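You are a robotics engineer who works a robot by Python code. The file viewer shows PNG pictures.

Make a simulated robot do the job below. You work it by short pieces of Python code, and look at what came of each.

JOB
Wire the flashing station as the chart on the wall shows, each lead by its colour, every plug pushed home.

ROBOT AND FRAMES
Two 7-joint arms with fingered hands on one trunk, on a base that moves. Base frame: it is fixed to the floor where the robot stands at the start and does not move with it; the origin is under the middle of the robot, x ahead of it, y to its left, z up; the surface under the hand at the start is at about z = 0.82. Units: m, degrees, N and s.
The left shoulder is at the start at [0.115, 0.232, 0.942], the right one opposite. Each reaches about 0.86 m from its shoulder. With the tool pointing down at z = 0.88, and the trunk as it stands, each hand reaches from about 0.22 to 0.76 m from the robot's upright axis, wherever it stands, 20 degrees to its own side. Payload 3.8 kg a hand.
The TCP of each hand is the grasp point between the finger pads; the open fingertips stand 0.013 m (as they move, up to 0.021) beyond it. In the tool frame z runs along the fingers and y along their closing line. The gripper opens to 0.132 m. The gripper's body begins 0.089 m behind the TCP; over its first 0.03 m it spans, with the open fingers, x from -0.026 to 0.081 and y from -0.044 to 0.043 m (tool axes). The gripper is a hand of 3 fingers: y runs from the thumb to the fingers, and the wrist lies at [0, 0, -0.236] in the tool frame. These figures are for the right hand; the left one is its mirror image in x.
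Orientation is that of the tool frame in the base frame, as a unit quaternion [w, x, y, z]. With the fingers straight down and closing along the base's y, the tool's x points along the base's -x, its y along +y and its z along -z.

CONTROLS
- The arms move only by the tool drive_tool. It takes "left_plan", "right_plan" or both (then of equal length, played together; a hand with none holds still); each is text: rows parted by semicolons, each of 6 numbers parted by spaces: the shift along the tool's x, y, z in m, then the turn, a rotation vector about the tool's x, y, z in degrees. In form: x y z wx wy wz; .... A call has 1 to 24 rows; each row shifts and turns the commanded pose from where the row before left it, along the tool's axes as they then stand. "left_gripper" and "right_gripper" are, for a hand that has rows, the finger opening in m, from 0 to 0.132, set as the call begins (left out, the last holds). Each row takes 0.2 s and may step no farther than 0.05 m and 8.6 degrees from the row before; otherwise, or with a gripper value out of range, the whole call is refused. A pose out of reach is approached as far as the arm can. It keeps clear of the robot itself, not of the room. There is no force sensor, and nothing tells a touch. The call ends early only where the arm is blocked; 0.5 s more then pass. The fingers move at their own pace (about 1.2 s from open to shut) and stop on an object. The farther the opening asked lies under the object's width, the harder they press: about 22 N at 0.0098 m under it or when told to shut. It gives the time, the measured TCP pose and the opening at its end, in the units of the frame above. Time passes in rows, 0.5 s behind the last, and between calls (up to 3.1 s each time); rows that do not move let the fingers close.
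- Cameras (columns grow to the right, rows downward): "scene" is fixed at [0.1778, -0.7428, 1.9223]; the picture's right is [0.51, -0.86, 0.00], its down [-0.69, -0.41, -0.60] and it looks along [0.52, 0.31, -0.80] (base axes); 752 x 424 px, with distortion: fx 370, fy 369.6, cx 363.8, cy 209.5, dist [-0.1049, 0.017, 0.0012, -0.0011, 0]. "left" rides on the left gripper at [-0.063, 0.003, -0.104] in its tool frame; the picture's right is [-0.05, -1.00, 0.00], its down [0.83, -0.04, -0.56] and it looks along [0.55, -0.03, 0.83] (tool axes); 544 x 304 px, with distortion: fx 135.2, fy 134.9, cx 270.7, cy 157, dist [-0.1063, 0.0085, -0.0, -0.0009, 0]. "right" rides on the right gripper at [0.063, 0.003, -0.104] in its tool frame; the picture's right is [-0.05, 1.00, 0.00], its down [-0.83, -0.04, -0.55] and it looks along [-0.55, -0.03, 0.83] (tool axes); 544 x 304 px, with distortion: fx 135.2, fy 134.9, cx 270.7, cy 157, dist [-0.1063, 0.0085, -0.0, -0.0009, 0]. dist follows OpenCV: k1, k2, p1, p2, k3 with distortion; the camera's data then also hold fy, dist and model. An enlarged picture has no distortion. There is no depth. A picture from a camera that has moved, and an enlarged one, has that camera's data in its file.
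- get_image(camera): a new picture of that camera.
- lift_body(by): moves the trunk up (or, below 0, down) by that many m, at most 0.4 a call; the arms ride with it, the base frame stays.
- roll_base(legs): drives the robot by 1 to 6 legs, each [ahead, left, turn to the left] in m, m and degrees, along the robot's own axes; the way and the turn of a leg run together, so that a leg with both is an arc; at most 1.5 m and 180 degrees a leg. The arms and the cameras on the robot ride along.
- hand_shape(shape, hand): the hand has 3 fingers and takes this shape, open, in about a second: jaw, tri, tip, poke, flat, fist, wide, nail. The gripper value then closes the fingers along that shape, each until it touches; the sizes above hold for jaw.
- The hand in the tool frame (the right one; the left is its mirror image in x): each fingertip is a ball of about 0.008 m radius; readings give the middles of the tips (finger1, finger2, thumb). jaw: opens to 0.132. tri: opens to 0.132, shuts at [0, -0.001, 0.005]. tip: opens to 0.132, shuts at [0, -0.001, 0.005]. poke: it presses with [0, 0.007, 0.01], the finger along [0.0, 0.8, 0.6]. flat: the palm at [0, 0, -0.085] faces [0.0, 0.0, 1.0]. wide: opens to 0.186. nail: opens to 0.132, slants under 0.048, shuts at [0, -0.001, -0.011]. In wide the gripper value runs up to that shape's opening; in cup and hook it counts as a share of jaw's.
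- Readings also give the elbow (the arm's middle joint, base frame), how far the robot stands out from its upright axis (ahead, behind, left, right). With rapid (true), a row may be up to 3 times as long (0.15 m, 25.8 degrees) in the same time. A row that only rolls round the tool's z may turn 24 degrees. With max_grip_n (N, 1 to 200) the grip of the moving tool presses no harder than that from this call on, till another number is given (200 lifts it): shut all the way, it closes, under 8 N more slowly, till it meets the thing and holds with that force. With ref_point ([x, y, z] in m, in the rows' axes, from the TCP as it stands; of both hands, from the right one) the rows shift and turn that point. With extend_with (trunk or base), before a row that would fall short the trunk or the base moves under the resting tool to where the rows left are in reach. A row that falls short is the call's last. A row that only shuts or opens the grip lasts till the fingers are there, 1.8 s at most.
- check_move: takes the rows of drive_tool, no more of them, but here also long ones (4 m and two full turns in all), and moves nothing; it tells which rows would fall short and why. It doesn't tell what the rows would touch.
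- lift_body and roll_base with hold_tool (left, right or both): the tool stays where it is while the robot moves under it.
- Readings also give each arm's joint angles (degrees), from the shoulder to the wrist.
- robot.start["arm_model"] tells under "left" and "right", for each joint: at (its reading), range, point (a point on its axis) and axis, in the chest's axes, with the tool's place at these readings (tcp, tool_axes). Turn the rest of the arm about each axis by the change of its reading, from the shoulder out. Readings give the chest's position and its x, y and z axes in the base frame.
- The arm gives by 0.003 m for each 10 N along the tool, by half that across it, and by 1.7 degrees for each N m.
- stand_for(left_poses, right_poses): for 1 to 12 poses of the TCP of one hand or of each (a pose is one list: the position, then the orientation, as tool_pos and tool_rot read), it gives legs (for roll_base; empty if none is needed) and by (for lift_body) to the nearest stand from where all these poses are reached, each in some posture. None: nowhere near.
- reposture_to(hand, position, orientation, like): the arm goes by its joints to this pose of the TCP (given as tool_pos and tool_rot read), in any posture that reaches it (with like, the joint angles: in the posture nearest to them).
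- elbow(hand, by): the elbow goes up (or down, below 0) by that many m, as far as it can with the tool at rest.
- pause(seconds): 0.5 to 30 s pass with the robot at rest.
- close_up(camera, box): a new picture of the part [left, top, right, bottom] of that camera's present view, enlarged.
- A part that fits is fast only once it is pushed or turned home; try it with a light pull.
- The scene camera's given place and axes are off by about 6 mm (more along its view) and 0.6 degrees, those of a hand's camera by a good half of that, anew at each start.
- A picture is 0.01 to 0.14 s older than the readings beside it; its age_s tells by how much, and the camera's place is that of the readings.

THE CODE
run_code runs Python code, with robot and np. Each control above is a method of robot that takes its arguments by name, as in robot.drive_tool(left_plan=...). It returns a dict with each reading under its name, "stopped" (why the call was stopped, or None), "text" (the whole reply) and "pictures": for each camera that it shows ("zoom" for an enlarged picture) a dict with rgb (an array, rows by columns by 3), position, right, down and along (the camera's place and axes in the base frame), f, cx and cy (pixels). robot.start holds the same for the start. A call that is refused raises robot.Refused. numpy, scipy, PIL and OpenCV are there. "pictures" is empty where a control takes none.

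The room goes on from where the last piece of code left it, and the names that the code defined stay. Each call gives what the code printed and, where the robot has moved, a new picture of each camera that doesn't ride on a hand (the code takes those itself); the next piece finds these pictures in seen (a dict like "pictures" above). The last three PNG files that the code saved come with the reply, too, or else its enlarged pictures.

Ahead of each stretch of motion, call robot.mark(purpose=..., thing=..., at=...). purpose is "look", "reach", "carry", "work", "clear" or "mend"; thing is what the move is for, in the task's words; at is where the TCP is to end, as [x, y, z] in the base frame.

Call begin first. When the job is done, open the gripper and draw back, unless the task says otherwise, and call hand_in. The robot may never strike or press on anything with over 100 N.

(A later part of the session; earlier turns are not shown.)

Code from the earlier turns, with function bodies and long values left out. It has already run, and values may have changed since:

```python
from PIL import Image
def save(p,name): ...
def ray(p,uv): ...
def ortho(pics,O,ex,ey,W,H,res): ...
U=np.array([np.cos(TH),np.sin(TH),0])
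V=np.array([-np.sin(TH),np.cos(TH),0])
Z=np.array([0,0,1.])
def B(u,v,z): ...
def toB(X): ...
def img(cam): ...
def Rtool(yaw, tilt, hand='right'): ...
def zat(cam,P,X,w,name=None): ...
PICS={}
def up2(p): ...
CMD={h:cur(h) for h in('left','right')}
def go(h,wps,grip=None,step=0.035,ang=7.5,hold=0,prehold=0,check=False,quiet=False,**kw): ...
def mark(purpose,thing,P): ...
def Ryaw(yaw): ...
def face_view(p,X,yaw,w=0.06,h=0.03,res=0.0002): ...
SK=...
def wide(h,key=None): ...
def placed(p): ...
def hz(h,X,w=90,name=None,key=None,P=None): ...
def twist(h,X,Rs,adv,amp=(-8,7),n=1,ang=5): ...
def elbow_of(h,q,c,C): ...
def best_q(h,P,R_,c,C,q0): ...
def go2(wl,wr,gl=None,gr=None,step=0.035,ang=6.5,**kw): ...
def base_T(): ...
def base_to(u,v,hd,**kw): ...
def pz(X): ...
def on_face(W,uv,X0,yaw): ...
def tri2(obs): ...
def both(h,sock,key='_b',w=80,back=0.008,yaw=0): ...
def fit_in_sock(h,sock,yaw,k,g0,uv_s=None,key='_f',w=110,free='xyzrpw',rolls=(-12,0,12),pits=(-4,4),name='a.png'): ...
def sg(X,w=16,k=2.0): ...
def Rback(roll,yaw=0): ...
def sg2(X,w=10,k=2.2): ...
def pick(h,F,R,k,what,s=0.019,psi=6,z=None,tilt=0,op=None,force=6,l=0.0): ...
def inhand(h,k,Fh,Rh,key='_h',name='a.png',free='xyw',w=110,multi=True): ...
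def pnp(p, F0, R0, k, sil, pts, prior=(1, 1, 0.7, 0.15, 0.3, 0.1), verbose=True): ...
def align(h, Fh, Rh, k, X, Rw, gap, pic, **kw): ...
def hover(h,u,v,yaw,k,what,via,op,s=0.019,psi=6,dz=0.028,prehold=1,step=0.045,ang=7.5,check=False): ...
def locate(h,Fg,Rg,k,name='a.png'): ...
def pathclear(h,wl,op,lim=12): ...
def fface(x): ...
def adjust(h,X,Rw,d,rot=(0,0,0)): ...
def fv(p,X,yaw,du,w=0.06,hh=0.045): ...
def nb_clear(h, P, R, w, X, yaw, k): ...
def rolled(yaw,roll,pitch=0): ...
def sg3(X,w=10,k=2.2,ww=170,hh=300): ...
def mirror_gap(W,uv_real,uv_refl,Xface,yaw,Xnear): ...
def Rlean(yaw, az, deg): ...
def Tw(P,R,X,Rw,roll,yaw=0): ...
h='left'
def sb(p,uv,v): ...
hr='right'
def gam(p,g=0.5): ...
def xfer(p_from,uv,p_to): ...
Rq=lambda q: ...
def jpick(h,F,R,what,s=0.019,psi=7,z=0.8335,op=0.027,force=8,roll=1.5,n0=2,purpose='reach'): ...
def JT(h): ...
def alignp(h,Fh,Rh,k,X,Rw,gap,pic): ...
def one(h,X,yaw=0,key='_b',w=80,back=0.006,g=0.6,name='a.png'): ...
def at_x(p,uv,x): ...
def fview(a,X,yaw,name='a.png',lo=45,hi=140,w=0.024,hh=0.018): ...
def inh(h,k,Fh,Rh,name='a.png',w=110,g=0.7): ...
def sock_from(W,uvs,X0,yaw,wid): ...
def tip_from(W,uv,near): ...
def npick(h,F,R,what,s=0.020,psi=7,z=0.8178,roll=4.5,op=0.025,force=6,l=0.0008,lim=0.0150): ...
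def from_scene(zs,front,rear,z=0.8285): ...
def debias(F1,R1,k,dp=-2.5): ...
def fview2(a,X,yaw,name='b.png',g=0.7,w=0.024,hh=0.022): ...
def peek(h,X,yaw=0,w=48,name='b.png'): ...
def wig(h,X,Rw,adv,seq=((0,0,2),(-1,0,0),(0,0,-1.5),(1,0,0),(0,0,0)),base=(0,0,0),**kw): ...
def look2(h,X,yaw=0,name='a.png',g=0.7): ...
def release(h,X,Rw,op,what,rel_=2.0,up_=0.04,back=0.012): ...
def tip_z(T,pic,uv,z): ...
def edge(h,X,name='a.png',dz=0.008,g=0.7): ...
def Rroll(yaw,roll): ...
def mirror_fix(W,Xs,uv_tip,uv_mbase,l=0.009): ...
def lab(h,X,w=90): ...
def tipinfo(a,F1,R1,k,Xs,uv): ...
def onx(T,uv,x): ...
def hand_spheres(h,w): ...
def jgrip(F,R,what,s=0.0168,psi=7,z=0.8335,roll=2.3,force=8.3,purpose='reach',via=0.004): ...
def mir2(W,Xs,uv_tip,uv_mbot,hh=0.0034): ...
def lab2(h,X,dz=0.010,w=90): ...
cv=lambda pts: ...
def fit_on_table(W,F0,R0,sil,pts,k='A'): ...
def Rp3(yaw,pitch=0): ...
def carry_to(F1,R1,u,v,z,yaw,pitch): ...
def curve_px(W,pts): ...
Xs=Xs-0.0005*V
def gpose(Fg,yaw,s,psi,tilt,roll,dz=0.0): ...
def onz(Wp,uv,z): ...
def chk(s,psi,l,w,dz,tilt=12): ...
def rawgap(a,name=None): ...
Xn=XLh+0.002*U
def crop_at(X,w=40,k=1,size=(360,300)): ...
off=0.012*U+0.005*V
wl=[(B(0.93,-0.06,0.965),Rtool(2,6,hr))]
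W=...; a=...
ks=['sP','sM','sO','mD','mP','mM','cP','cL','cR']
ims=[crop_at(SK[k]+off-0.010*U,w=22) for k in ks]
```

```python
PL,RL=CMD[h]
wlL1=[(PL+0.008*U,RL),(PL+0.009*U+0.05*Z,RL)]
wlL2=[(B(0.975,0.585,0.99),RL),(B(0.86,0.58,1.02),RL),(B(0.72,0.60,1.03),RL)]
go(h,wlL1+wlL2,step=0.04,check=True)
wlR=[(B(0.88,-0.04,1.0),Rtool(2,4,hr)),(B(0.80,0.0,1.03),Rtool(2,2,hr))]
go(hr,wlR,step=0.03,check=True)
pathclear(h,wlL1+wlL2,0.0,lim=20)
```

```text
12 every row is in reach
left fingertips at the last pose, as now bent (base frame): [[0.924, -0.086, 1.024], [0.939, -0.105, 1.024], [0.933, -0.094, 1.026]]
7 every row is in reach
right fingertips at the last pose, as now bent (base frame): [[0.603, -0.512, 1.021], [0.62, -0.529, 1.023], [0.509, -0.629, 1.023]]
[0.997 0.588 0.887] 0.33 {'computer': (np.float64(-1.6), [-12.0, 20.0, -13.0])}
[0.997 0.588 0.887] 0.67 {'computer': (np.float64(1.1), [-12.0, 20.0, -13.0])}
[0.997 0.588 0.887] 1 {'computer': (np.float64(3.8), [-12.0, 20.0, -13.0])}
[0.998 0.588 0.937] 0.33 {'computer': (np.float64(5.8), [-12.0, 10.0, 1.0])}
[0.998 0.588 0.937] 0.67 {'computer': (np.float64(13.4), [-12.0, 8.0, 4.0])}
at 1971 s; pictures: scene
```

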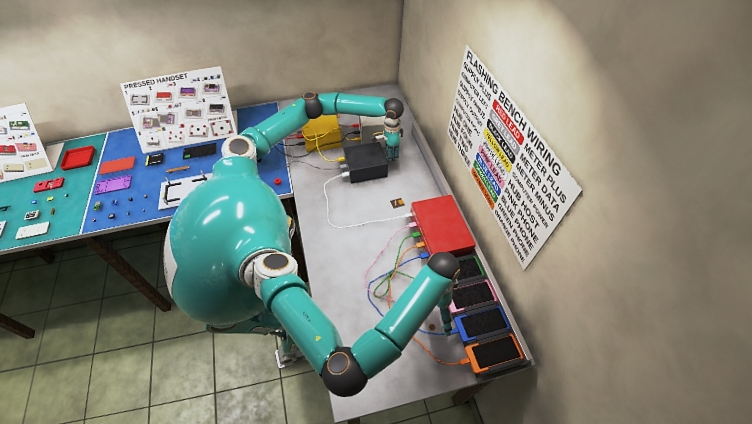

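```python
wlL1=[(PL+0.010*U,RL),(PL+0.011*U+0.05*Z,RL)]
mark('clear','computer',wlL2[-1][0])
go(h,wlL1,step=0.025,quiet=True)
go2(wlL2,wlR,gl=0.132,step=0.035,max_grip_n=200)
a=hz(h,SK['mP']-0.01*U,110,None,'_z');save(up2(gam(placed(a),0.7)),'a.png')
a=hz(h,SK['sM']-0.01*U,90,None,'_z');save(up2(gam(placed(a),0.7)),'b.png')
P=img('scene');p=zat('scene',P,B(0.79,0.74,0.86),170,'c.png')
```

```text
left [0.7213 0.6016 1.0274] [-0.04  0.26 -0.02] w 0.1312 q [120, 95, -59, 128, 121, -103, -33]
right [ 0.8022 -0.005   1.0249] [2.32 2.32 0.06] w 0.1318 q [114, 114, -58, 128, 119, -101, -37]
at 1976 s; pictures: scene, a.png, b.png, c.png
```

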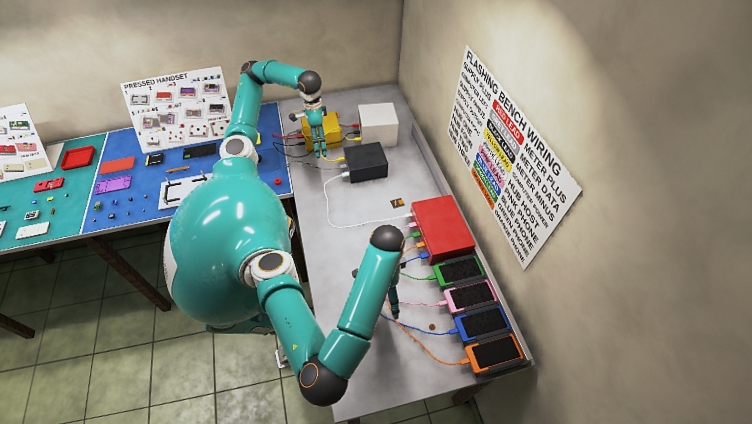

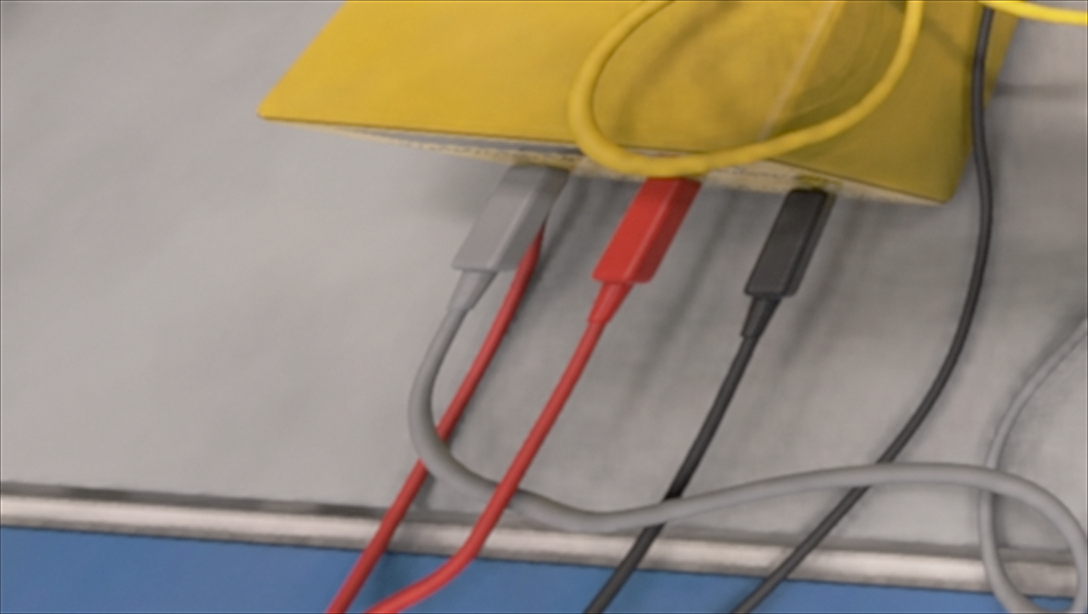

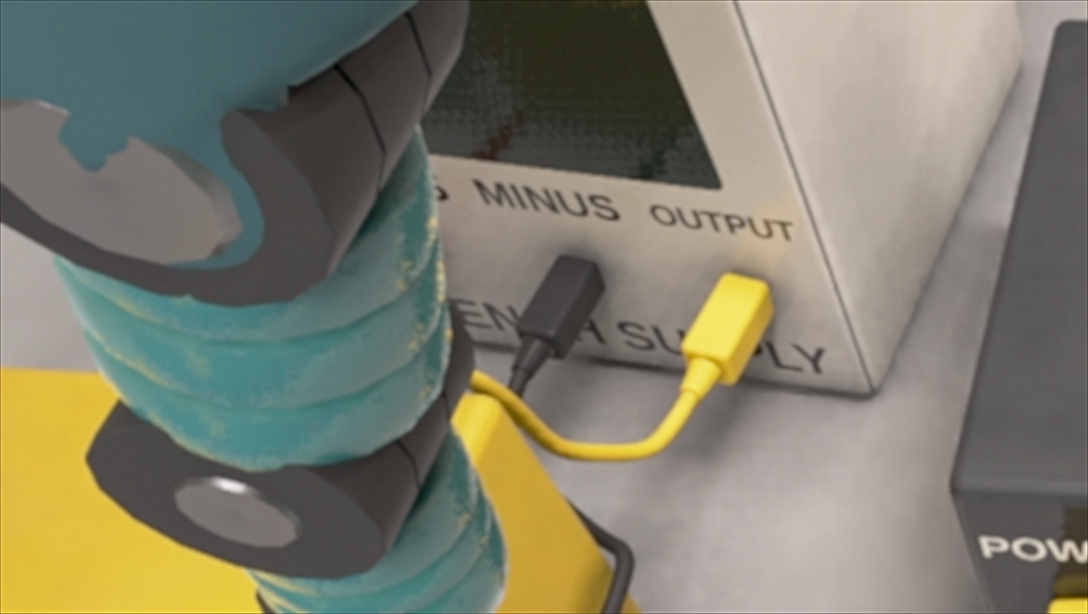

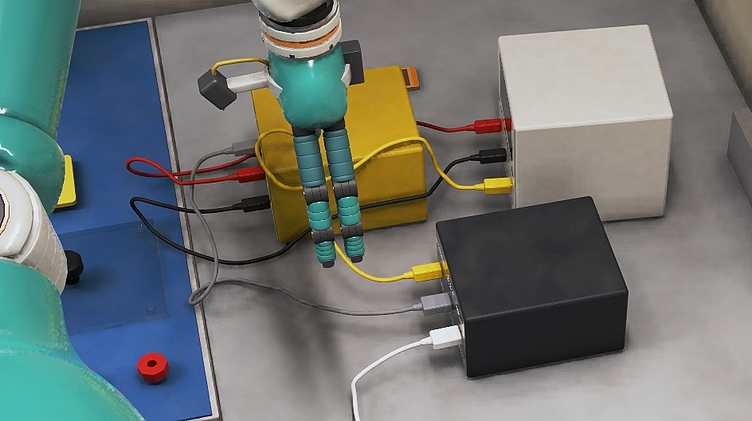

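```python
a=hz(h,SK['mD']-0.008*U-0.01*Z,45,None,'_z');save(up2(gam(placed(a),0.7)),'a.png')
q=wide(h,'_w');save(up2(q),'b.png')
S0=robot.start['pictures']['scene']['rgb'];S1=P['rgb']
def cr(im,box,k=3):return np.array(Image.fromarray(im).crop(box).resize(((box[2]-box[0])*k,(box[3]-box[1])*k),Image.BICUBIC))
Image.fromarray(np.hstack([cr(S0,(230,80,420,220)),cr(S1,(230,80,420,220))])).save('c.png')
```

```text
at 1976 s; pictures: a.png, b.png, c.png
```

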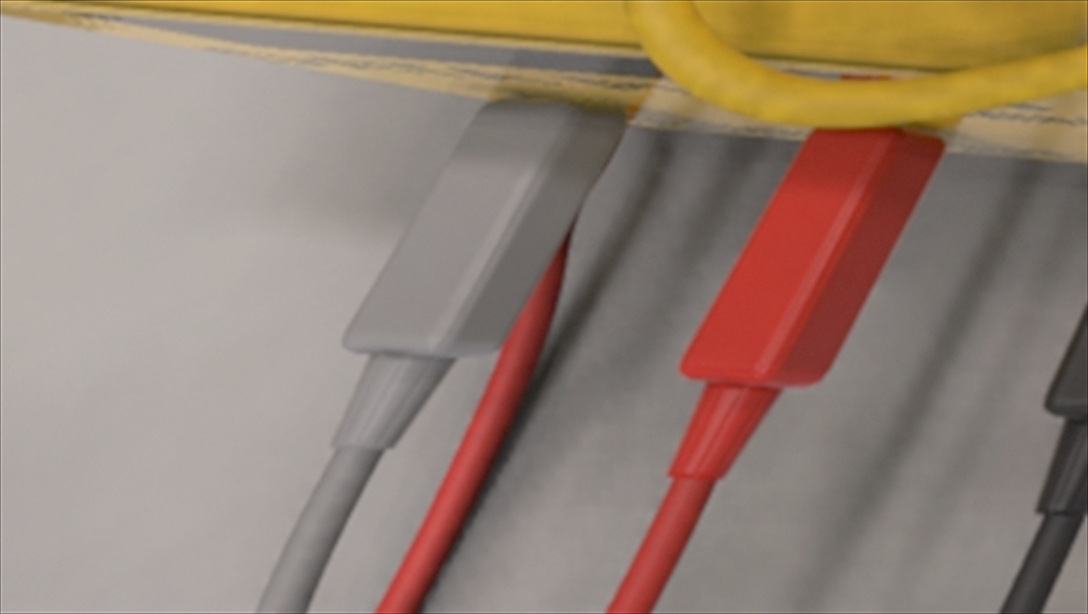

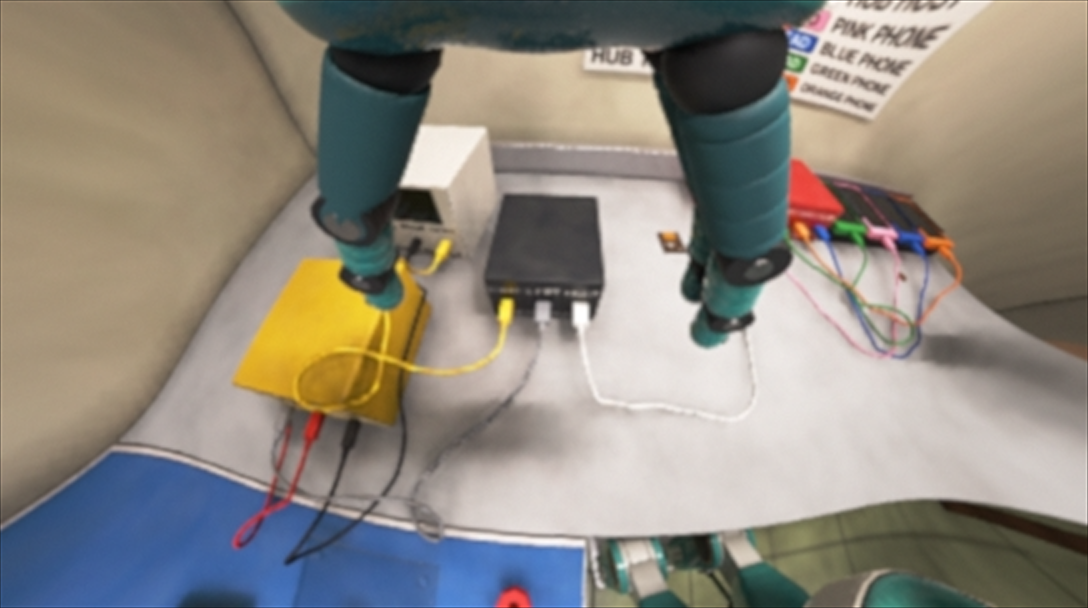

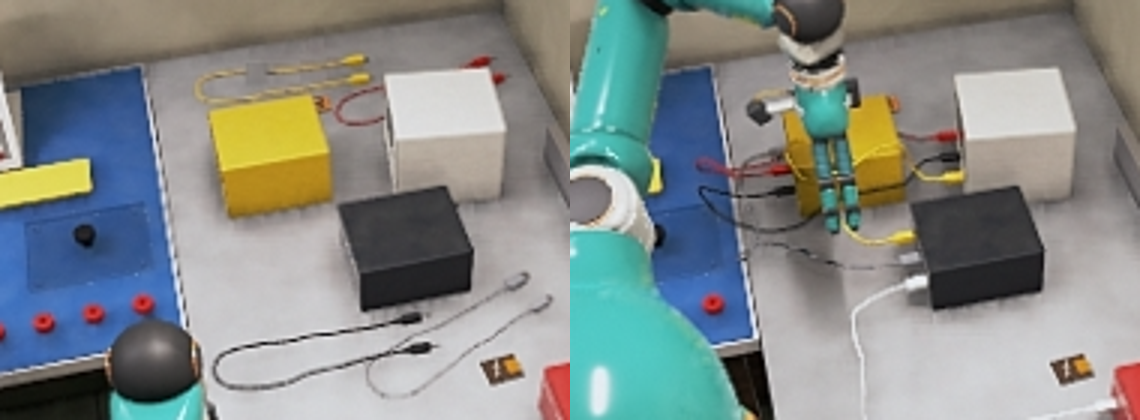

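```python
Image.fromarray(np.vstack([cr(S0,(0,60,560,424),2)[:,:],cr(S1,(0,60,560,424),2)])).save('a.png')
z=robot.close_up(camera='scene',box=[400,40,700,280])['pictures']['zoom'];save(z,'b.png')
o,d=ray(P,np.array([316.,104.]));Xp=o+d*(0.825-o[2])/d[2];print(toB(Xp).round(3))
p=zat('scene',P,Xp,125,'c.png')
```

```text
[0.781 1.083 0.825]
at 1976 s; pictures: a.png, b.png, c.png
```

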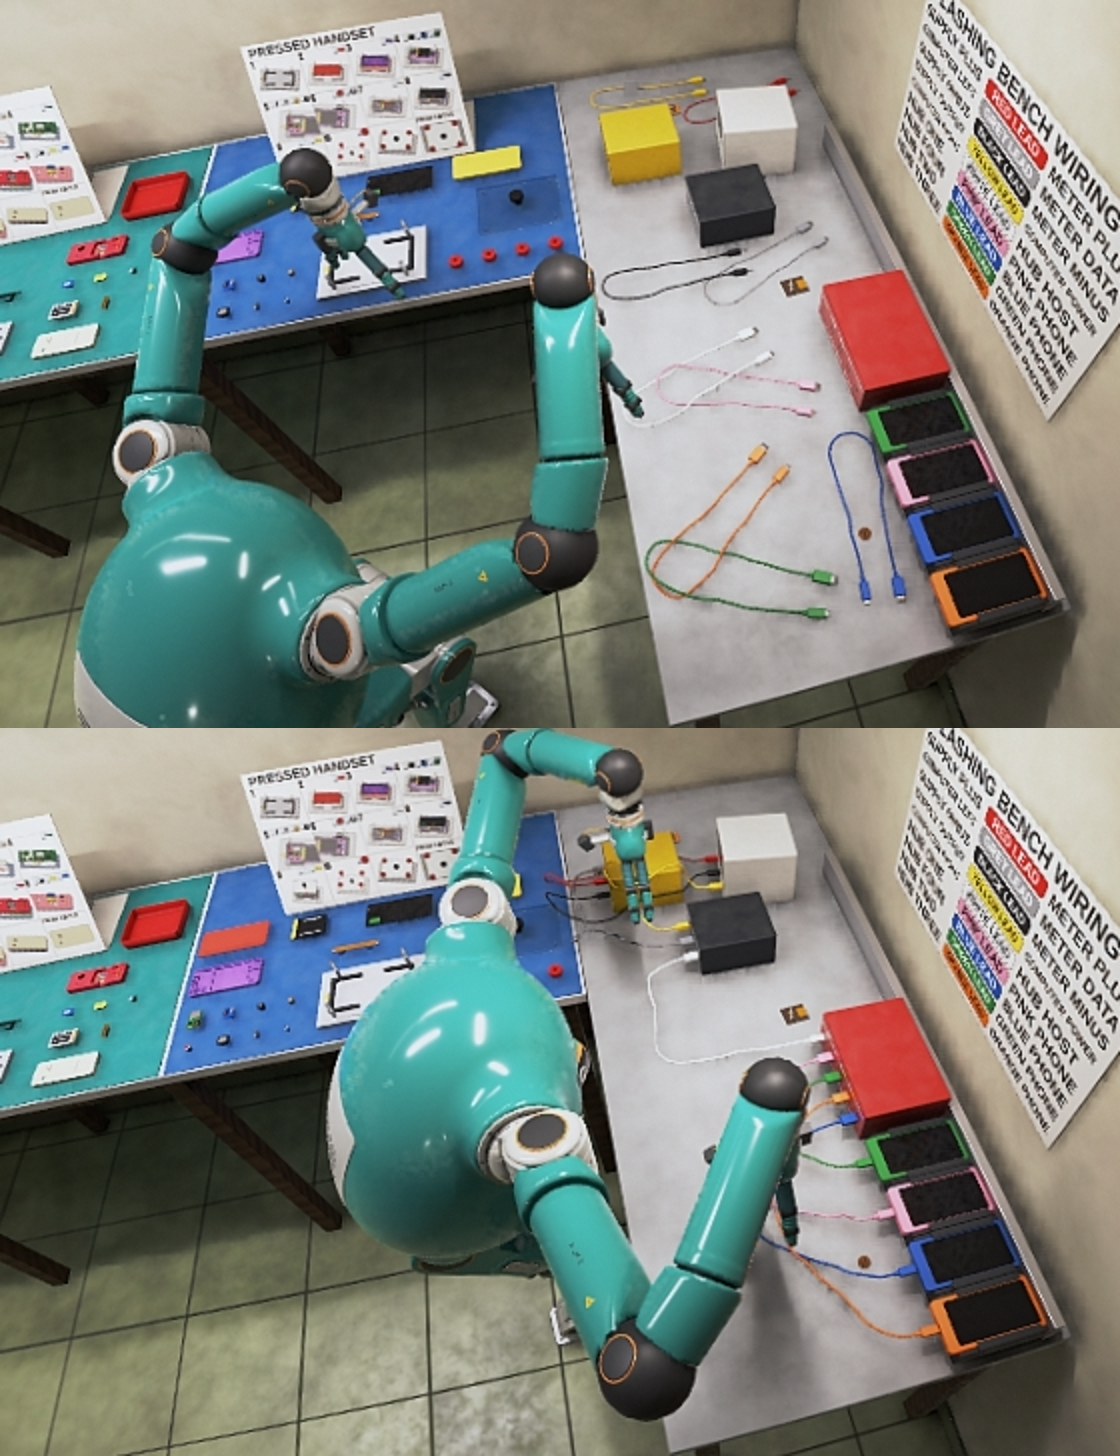

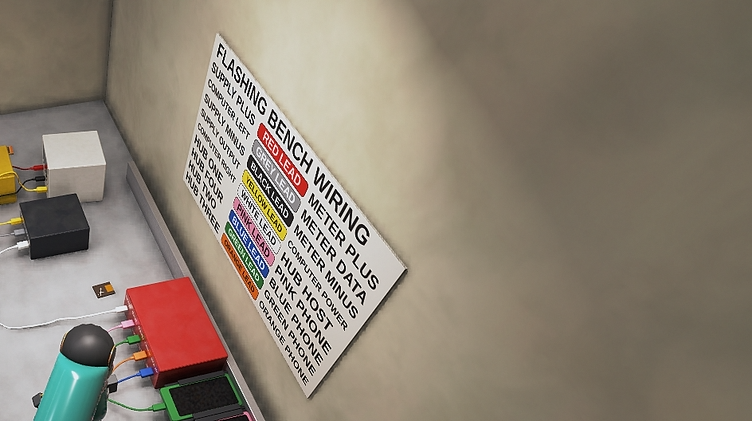

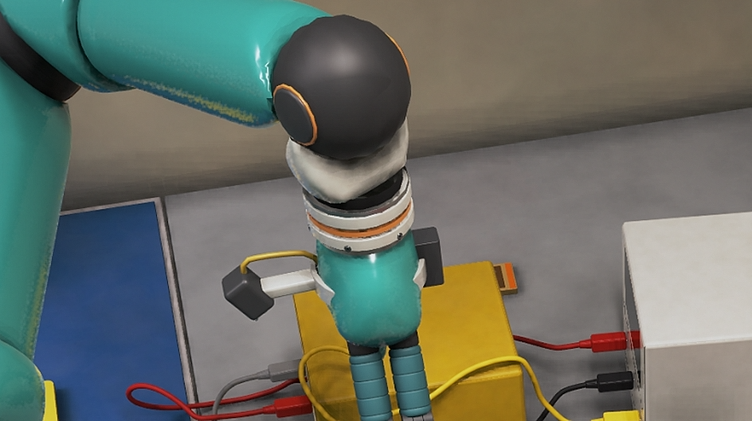

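```python
P=img('scene')
ks=['sP','sM','sO','mD','mP','mM','cP','cL','cR']
ims=[crop_at(SK[k]+off-0.010*U,w=18) for k in ks]
Image.fromarray(np.vstack([np.hstack(ims[i:i+3]) for i in(0,3,6)])).save('a.png')
a=hz(hr,B(0.985,0.06,0.86),230,None,'_z');save(up2(gam(placed(a),0.8)),'b.png')
ims=[gam(placed(hz(hr,SK['or']-0.008*U,36,None,'_z')),0.8)['rgb'],gam(placed(hz(h,Xn-0.008*U,70,None,'_z')),0.7)['rgb']]
Image.fromarray(np.hstack(ims)).save('c.png')
```

```text
at 1976 s; pictures: a.png, b.png, c.png
```

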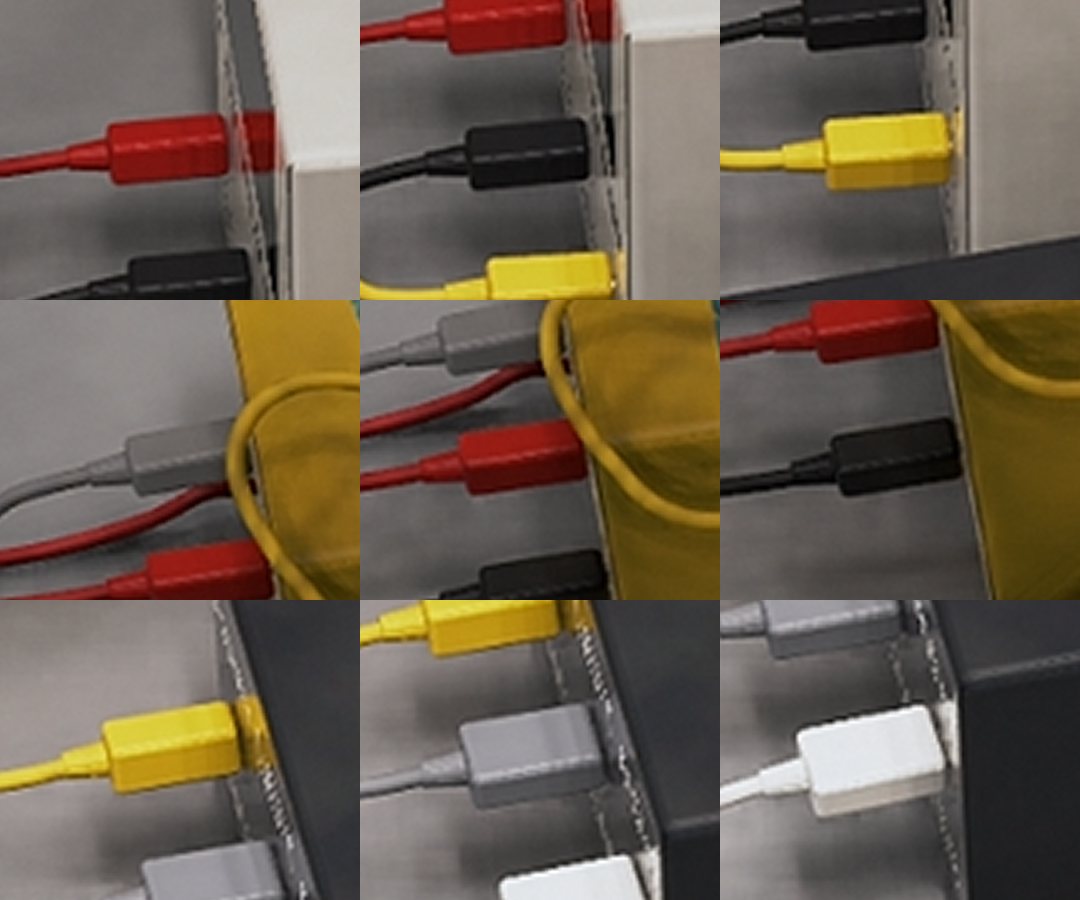

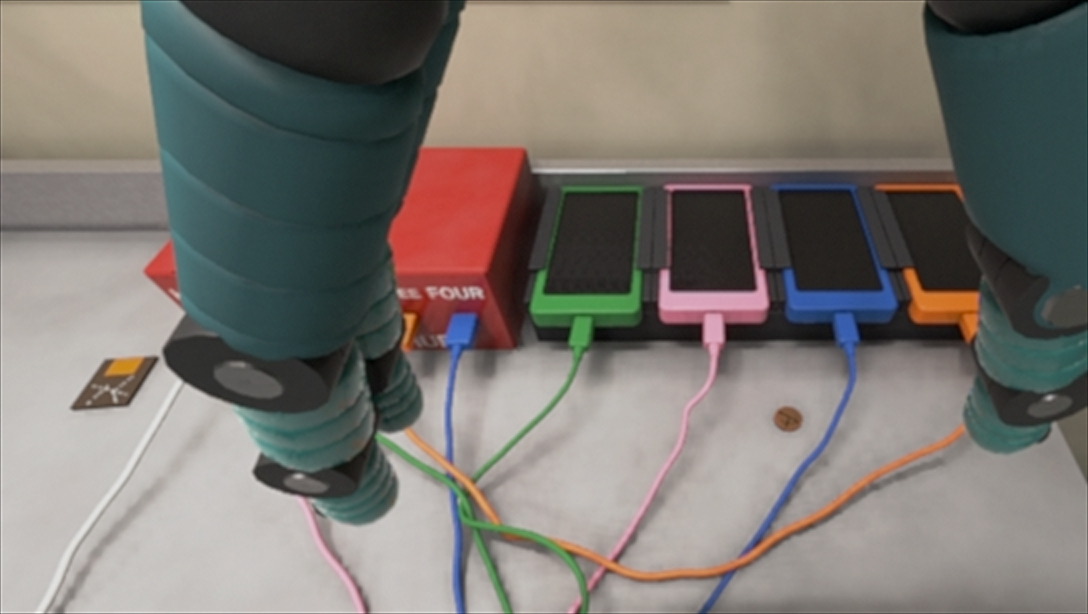

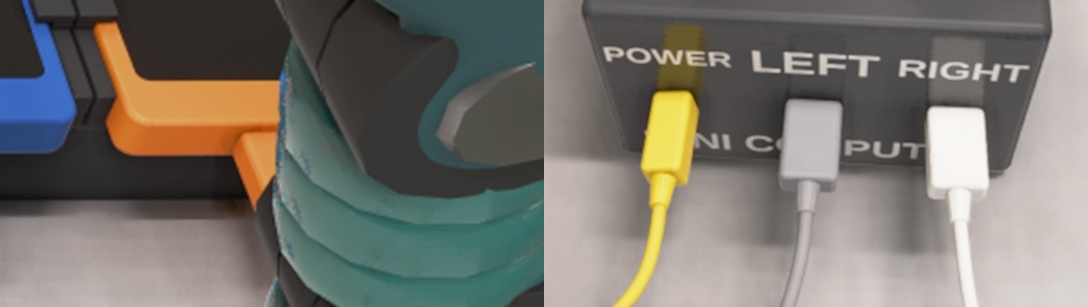

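```python
ims=[crop_at(SK[k]+off-0.001*U,w=9,size=(400,460)) for k in('sP','sM','sO')]
Image.fromarray(np.hstack(ims)).save('a.png')
a=hz(h,SK['sO']+0.02*V-0.008*U,36,None,'_z');save(up2(gam(placed(a),0.9)),'b.png')
print([ (k,PICS[k].get('hand'),PICS[k].get('clock')) for k in('o0','oref','sup1','d0','pref','p0','rref','r0','mref')])
save(up2(placed(PICS['oref'])),'c.png')
```

```text
[('o0', 'left', 314.2), ('oref', 'left', 314.2), ('sup1', 'left', 354.9), ('d0', 'left', 229.5), ('pref', 'left', 388.2), ('p0', 'left', 388.2), ('rref', 'left', 505.8), ('r0', 'left', 505.8), ('mref', 'left', 229.5)]
at 1976 s; pictures: a.png, b.png, c.png
```

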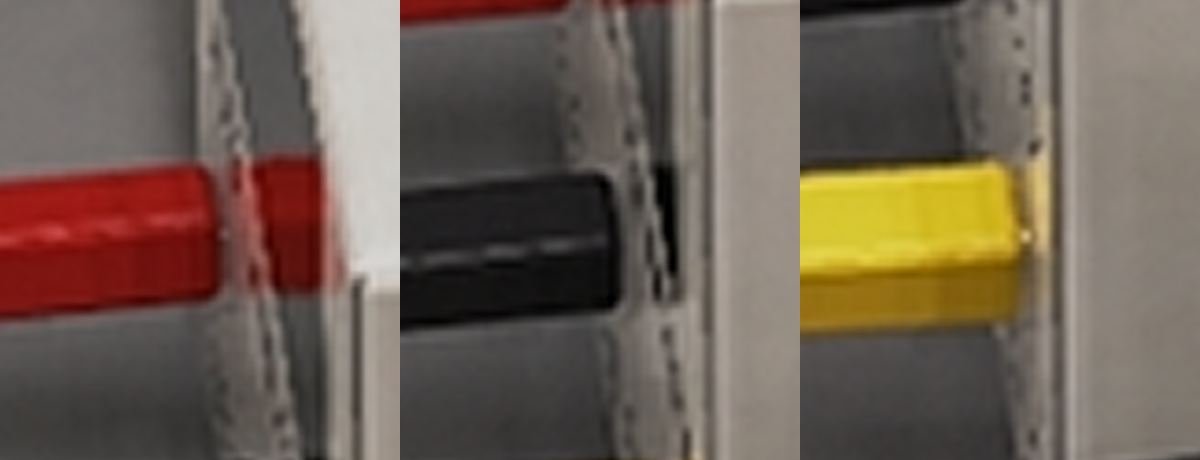

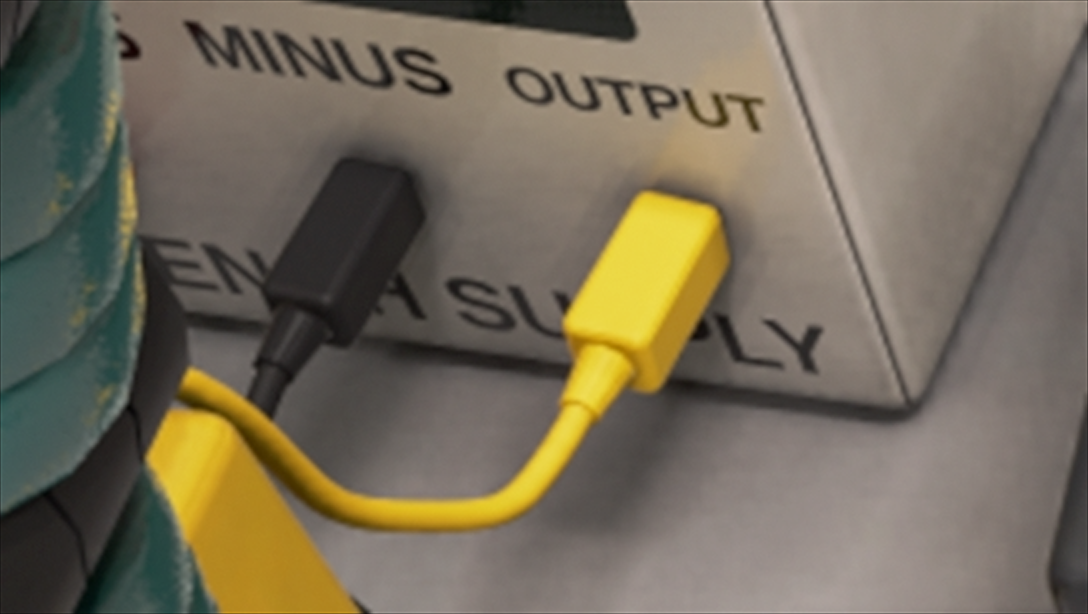

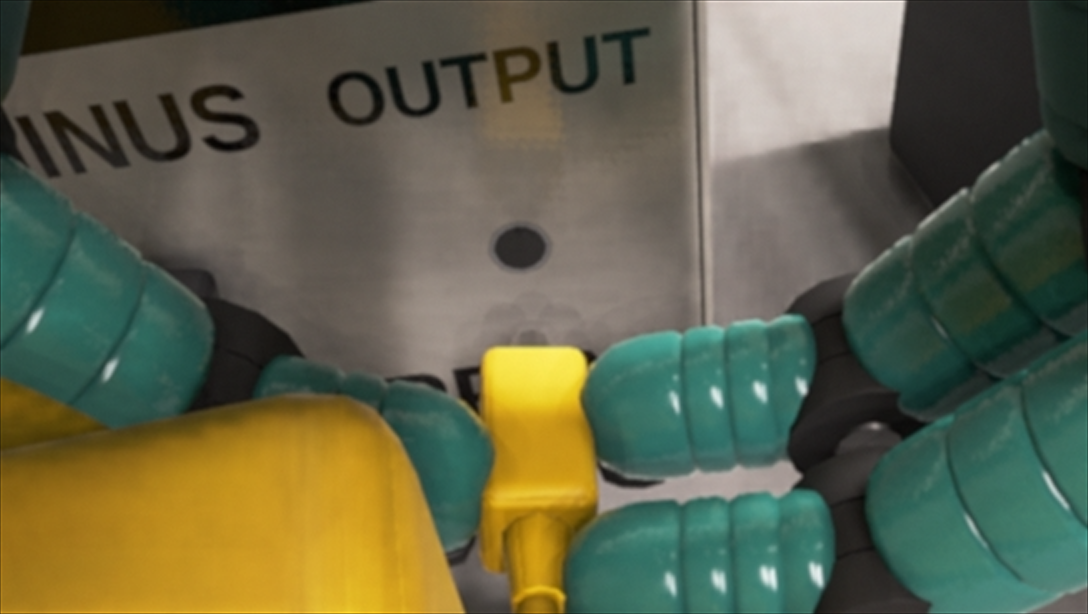

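```python
zs=[zat('scene',P,SK['sM']+off,125) for i in range(4)]
pz=dict(zs[0]);pz['rgb']=np.mean([q['rgb'] for q in zs],0).astype(np.uint8)
Rs_=Ryaw(-6.7);Xc=SK['sM']+off
def plane_view(z,res=0.0001):
    O=Xc.copy();O[2]=z;O=O-0.035*Rs_[:,0]+0.08*Rs_[:,1]
    return ortho([pz],O,Rs_[:,0],-Rs_[:,1],int(0.055/res),int(0.16/res),res)
im=np.array(plane_view(0.8605,0.000125));im=(255*(im/255.)**0.7).astype(np.uint8)
im=np.ascontiguousarray(np.rot90(im))
Image.fromarray(im).save('a.png');print(im.shape)
Image.fromarray(pz['rgb'][90:330,230:480]).resize((1000,960),Image.BICUBIC).save('b.png')
```

```text
(440, 1280, 3)
at 1976 s; pictures: a.png, b.png
```

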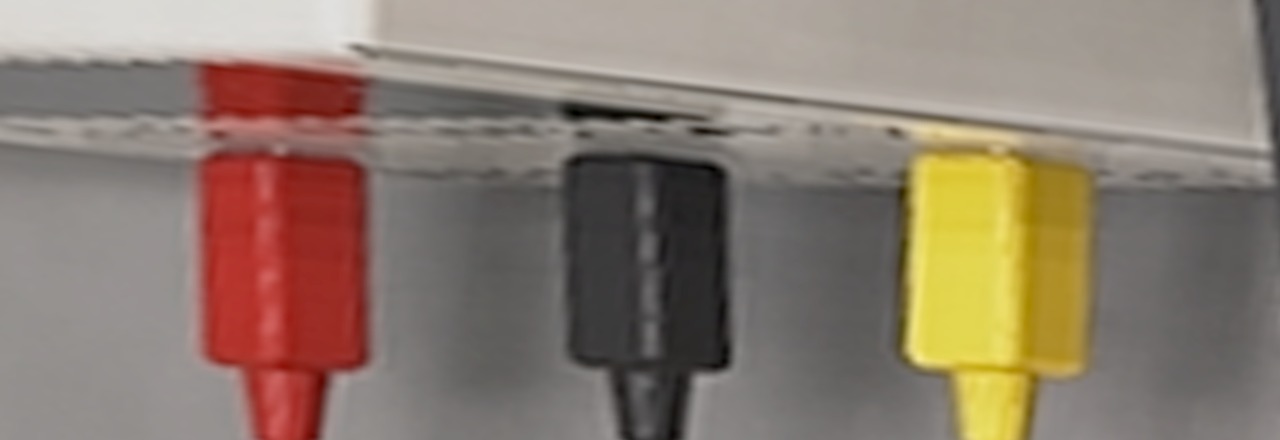

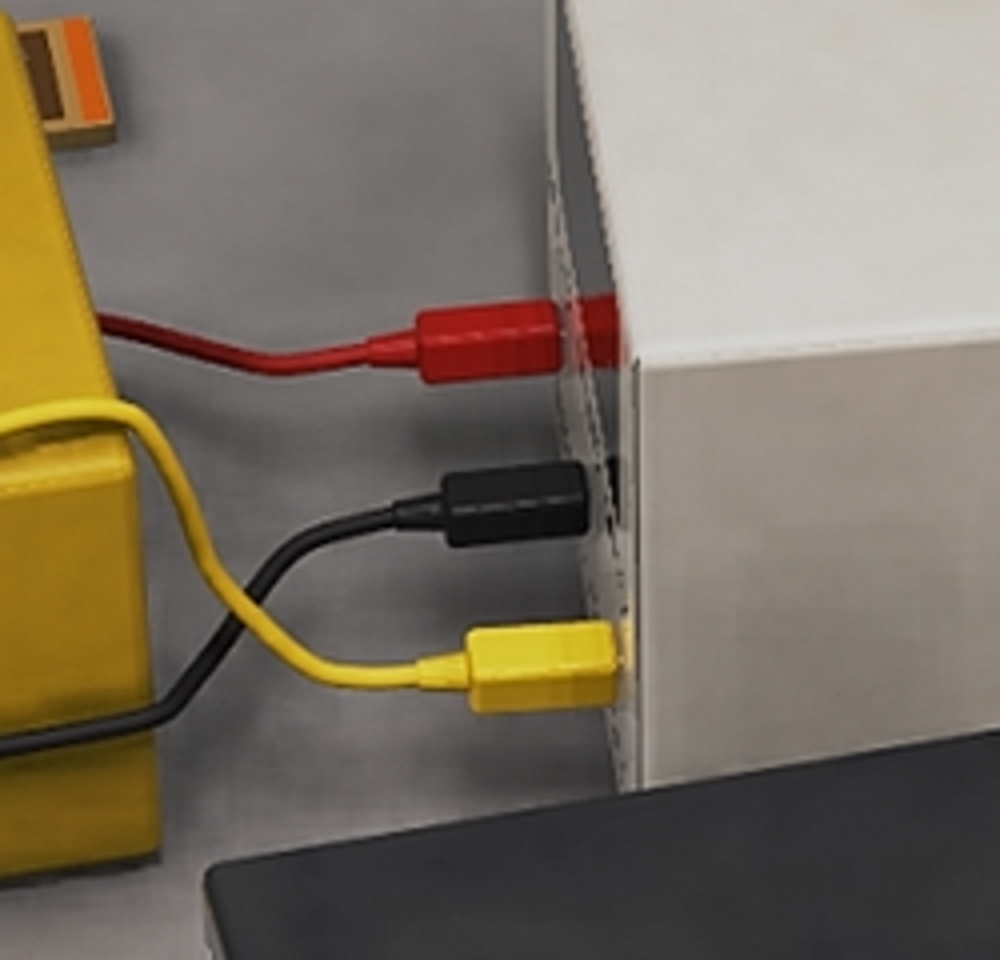

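```python
W=placed(PICS['oref'])
im=face_view(W,SK['sO']+0.012*Z+0.01*V,-6.7,0.07,0.06,0.0001);Image.fromarray((255*(im/255.)**0.7).astype(np.uint8)).save('c.png')
zs=[zat('scene',P,SK['sM']+off+0.004*i*V+0.002*i*U,125) for i in range(-3,4)]
def plane_view(z,res=0.0001,u0=-0.035,u1=0.025,v0=-0.125,v1=0.16):
    O=Xc.copy();O[2]=z;O=O+u0*Rs_[:,0]+v1*Rs_[:,1]
    return np.mean([np.array(ortho([q],O,Rs_[:,0],-Rs_[:,1],int((u1-u0)/res),int((v1-v0)/res),res)) for q in zs],0)
im=np.rot90(plane_view(0.8605));im=(255*(im/255.)**0.7).astype(np.uint8);print(im.shape)
IM=np.ascontiguousarray(im)
Image.fromarray(IM).resize((1425,900),Image.BICUBIC).save('a.png')
print((Rs_.T@(pz['position']-Xc)).round(4))
```

```text
(600, 2850, 3)
[-0.1338 -1.2131  1.0612]
at 1976 s; pictures: c.png, a.png
```

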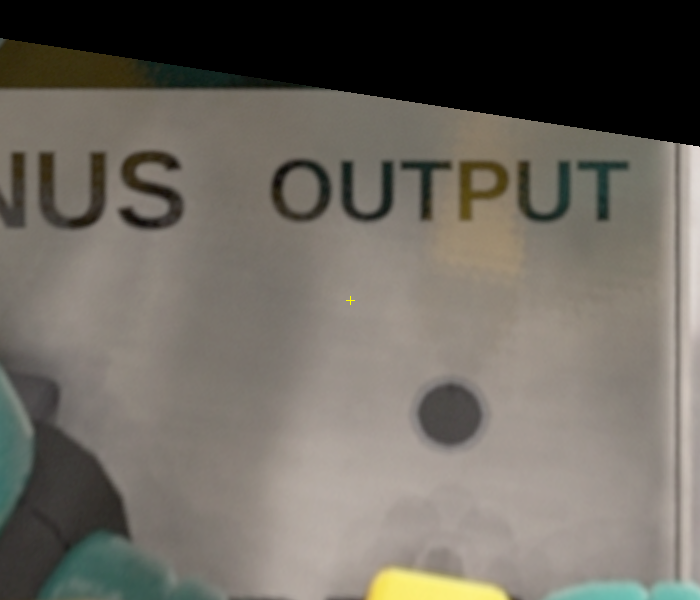

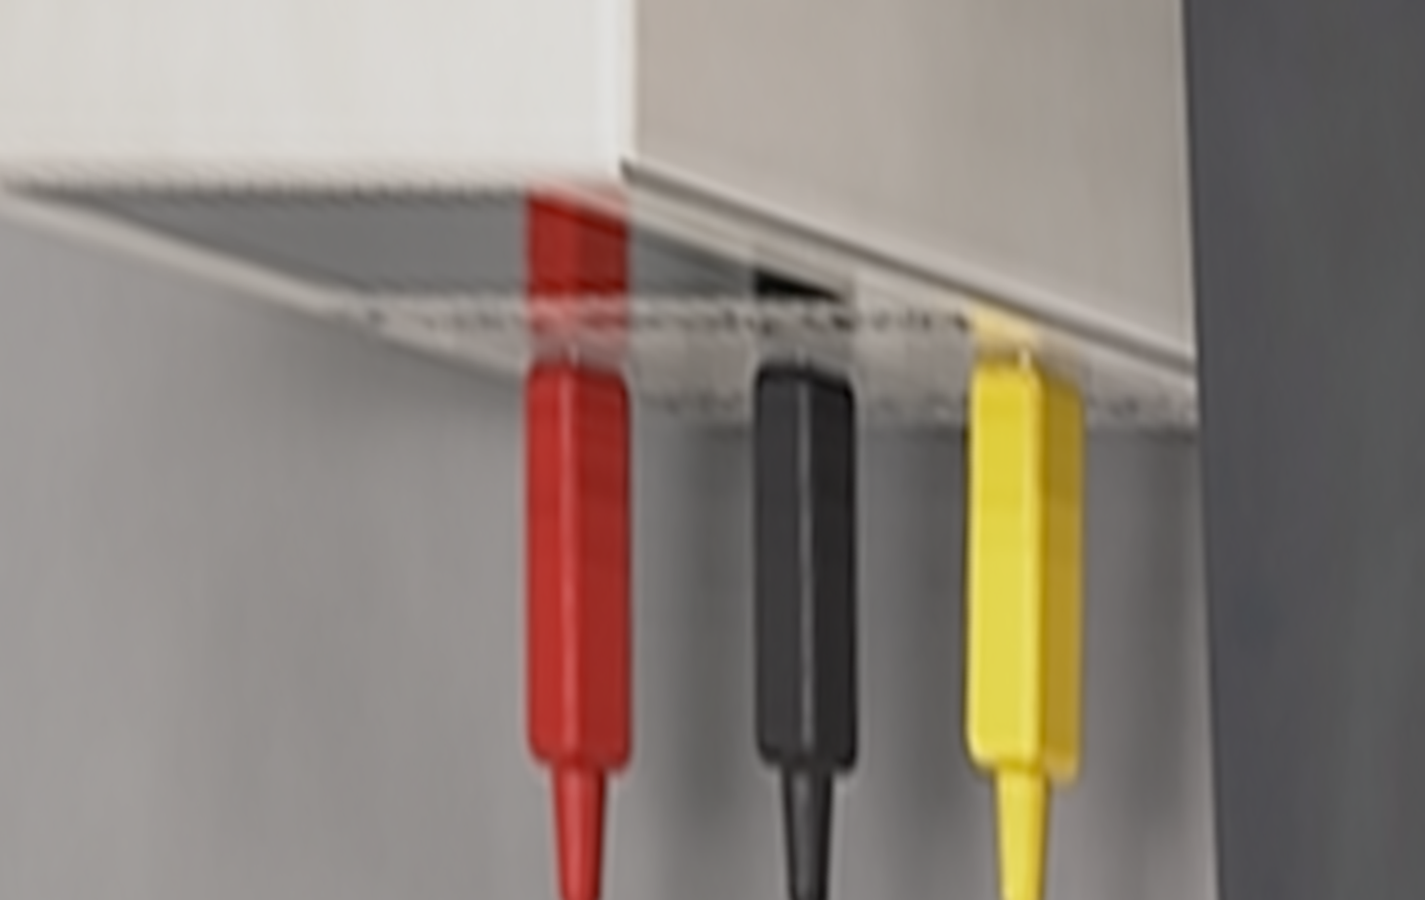

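```python
def rect(Xc,yaw,u0=-0.035,u1=0.025,v0=-0.10,v1=0.12,res=0.0001):
    Rs_=Ryaw(yaw);zs=[zat('scene',P,Xc+0.004*i*V+0.002*i*U,125) for i in range(-2,3)]
    O=Xc.copy();O[2]=0.8605;O=O+u0*Rs_[:,0]+v1*Rs_[:,1]
    im=np.mean([np.array(ortho([q],O,Rs_[:,0],-Rs_[:,1],int((u1-u0)/res),int((v1-v0)/res),res)) for q in zs],0)
    im=np.ascontiguousarray((255*(np.rot90(im)/255.)**0.6).astype(np.uint8));print((Rs_.T@(P['position']-Xc)).round(4))
    return Image.fromarray(im).resize((im.shape[1]//2,int(im.shape[0]*1.5)),Image.BICUBIC)
rect(SK['cL']+off+0.003*U,0.5).save('a.png')
rect(SK['mP']+off,-0.8).save('b.png')
rect(SK['h2']+off,0,v0=-0.12,v1=0.14).save('c.png')
```

```text
[-0.1885 -1.0029  1.0611]
[-0.02   -1.2215  1.062 ]
[-0.3526 -0.6328  1.0614]
at 1976 s; pictures: a.png, b.png, c.png
```

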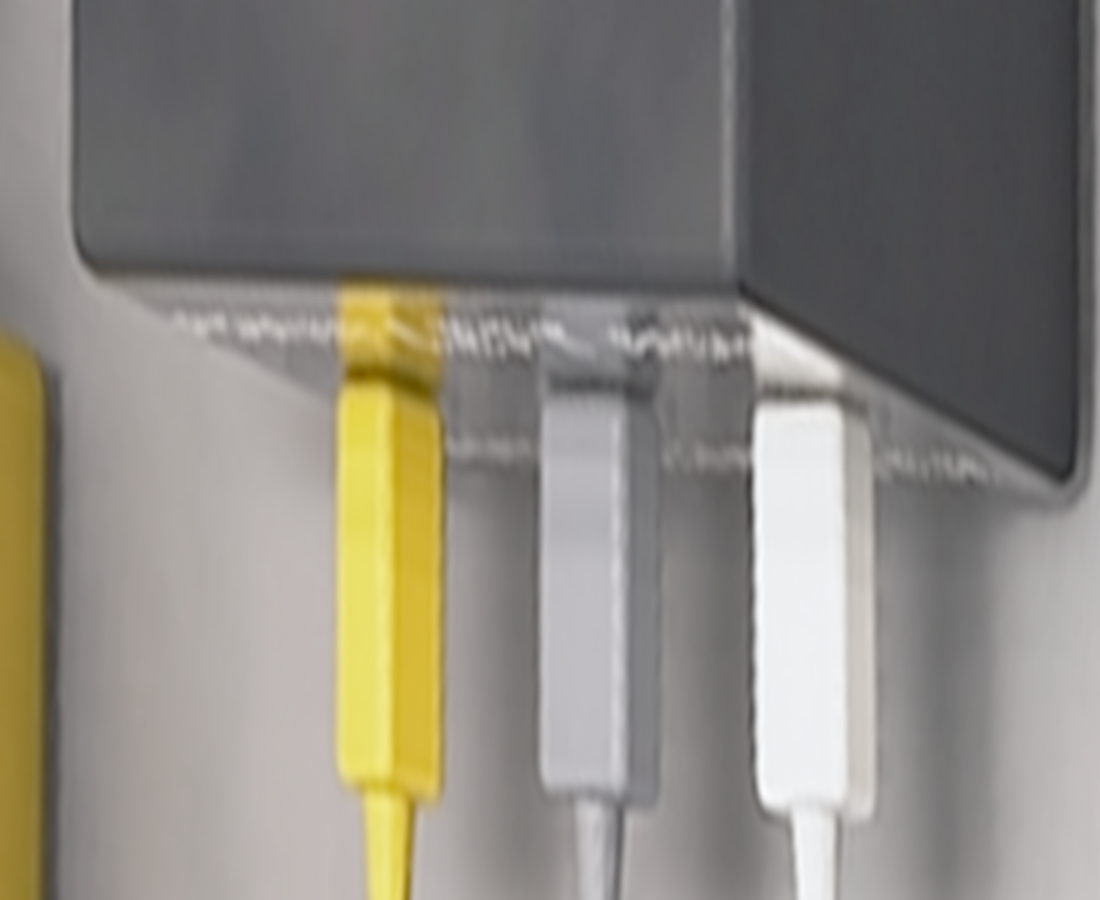

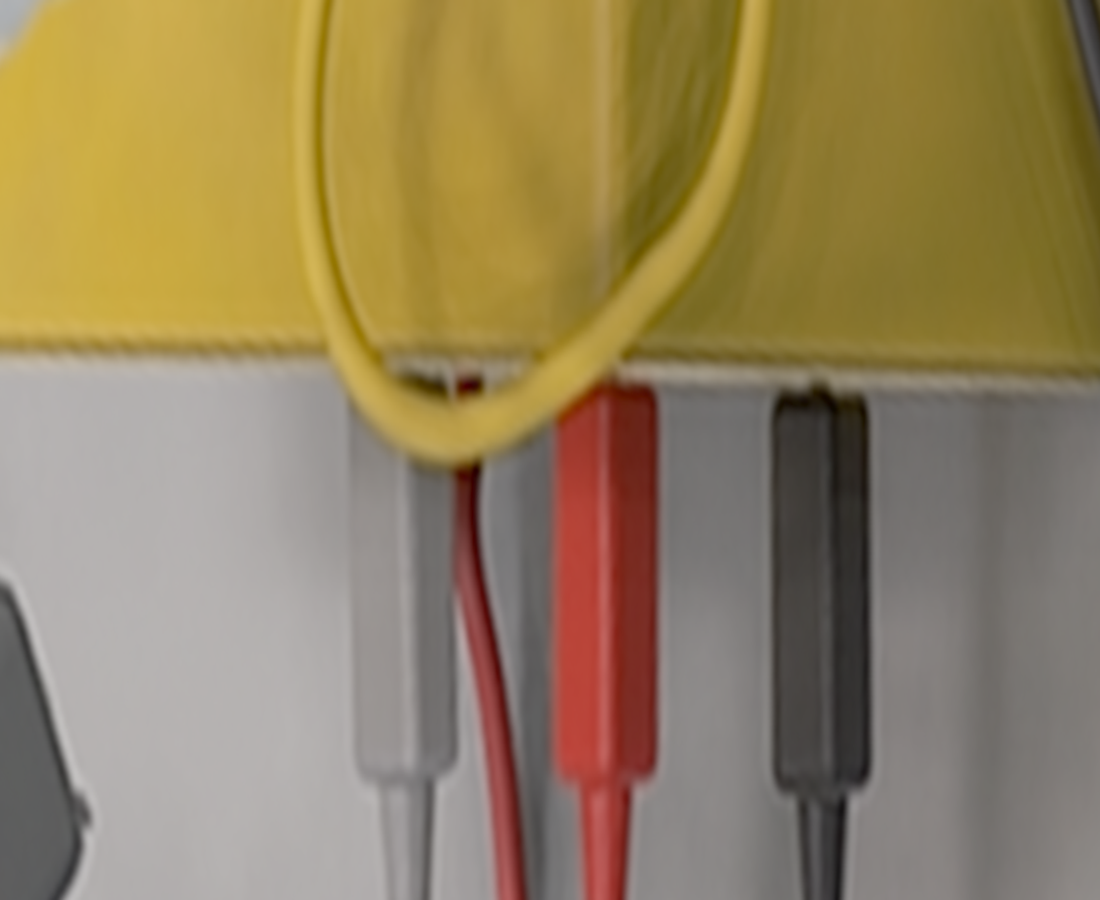

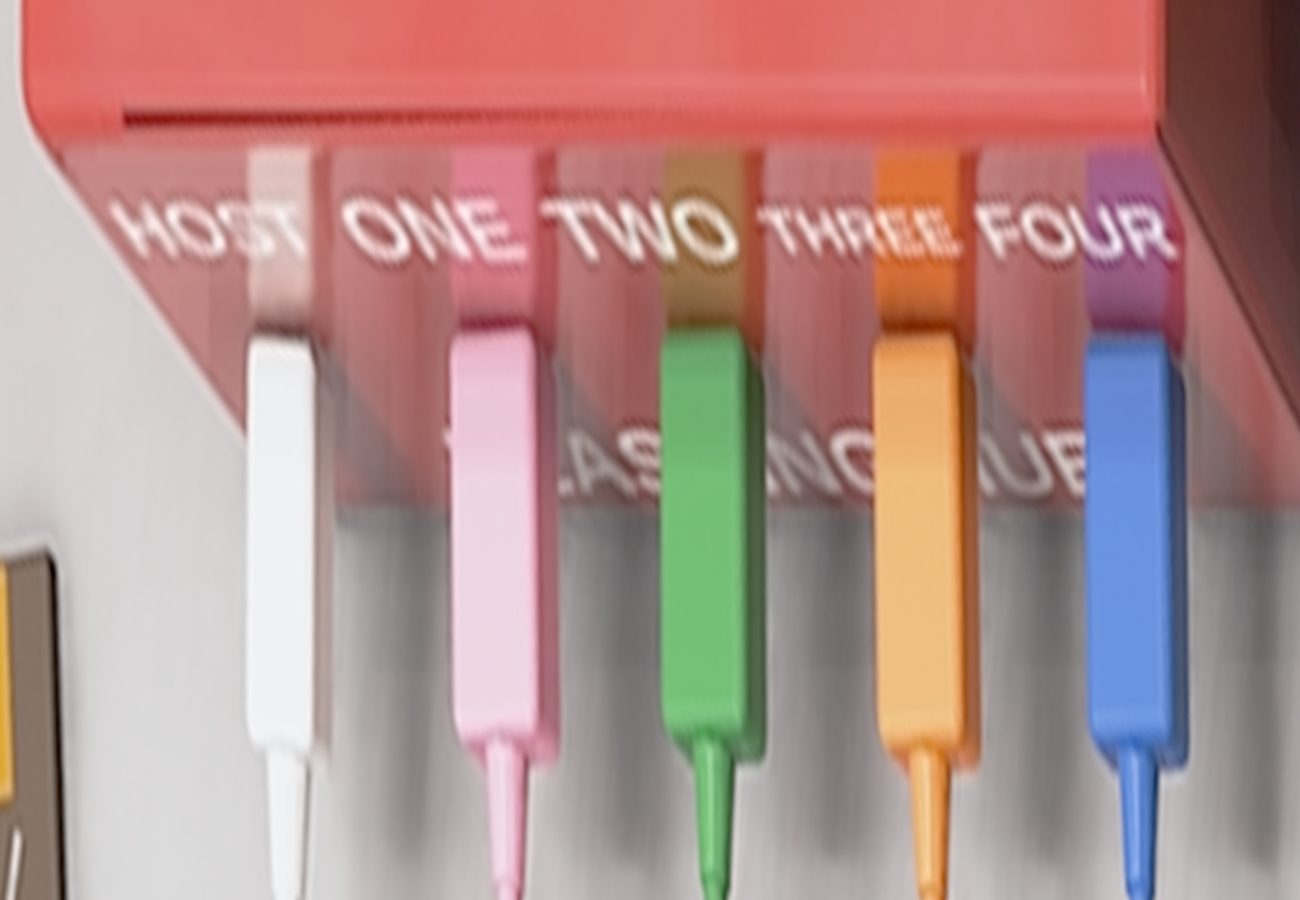

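Request:
hand_in()

```text
Handed in.
```

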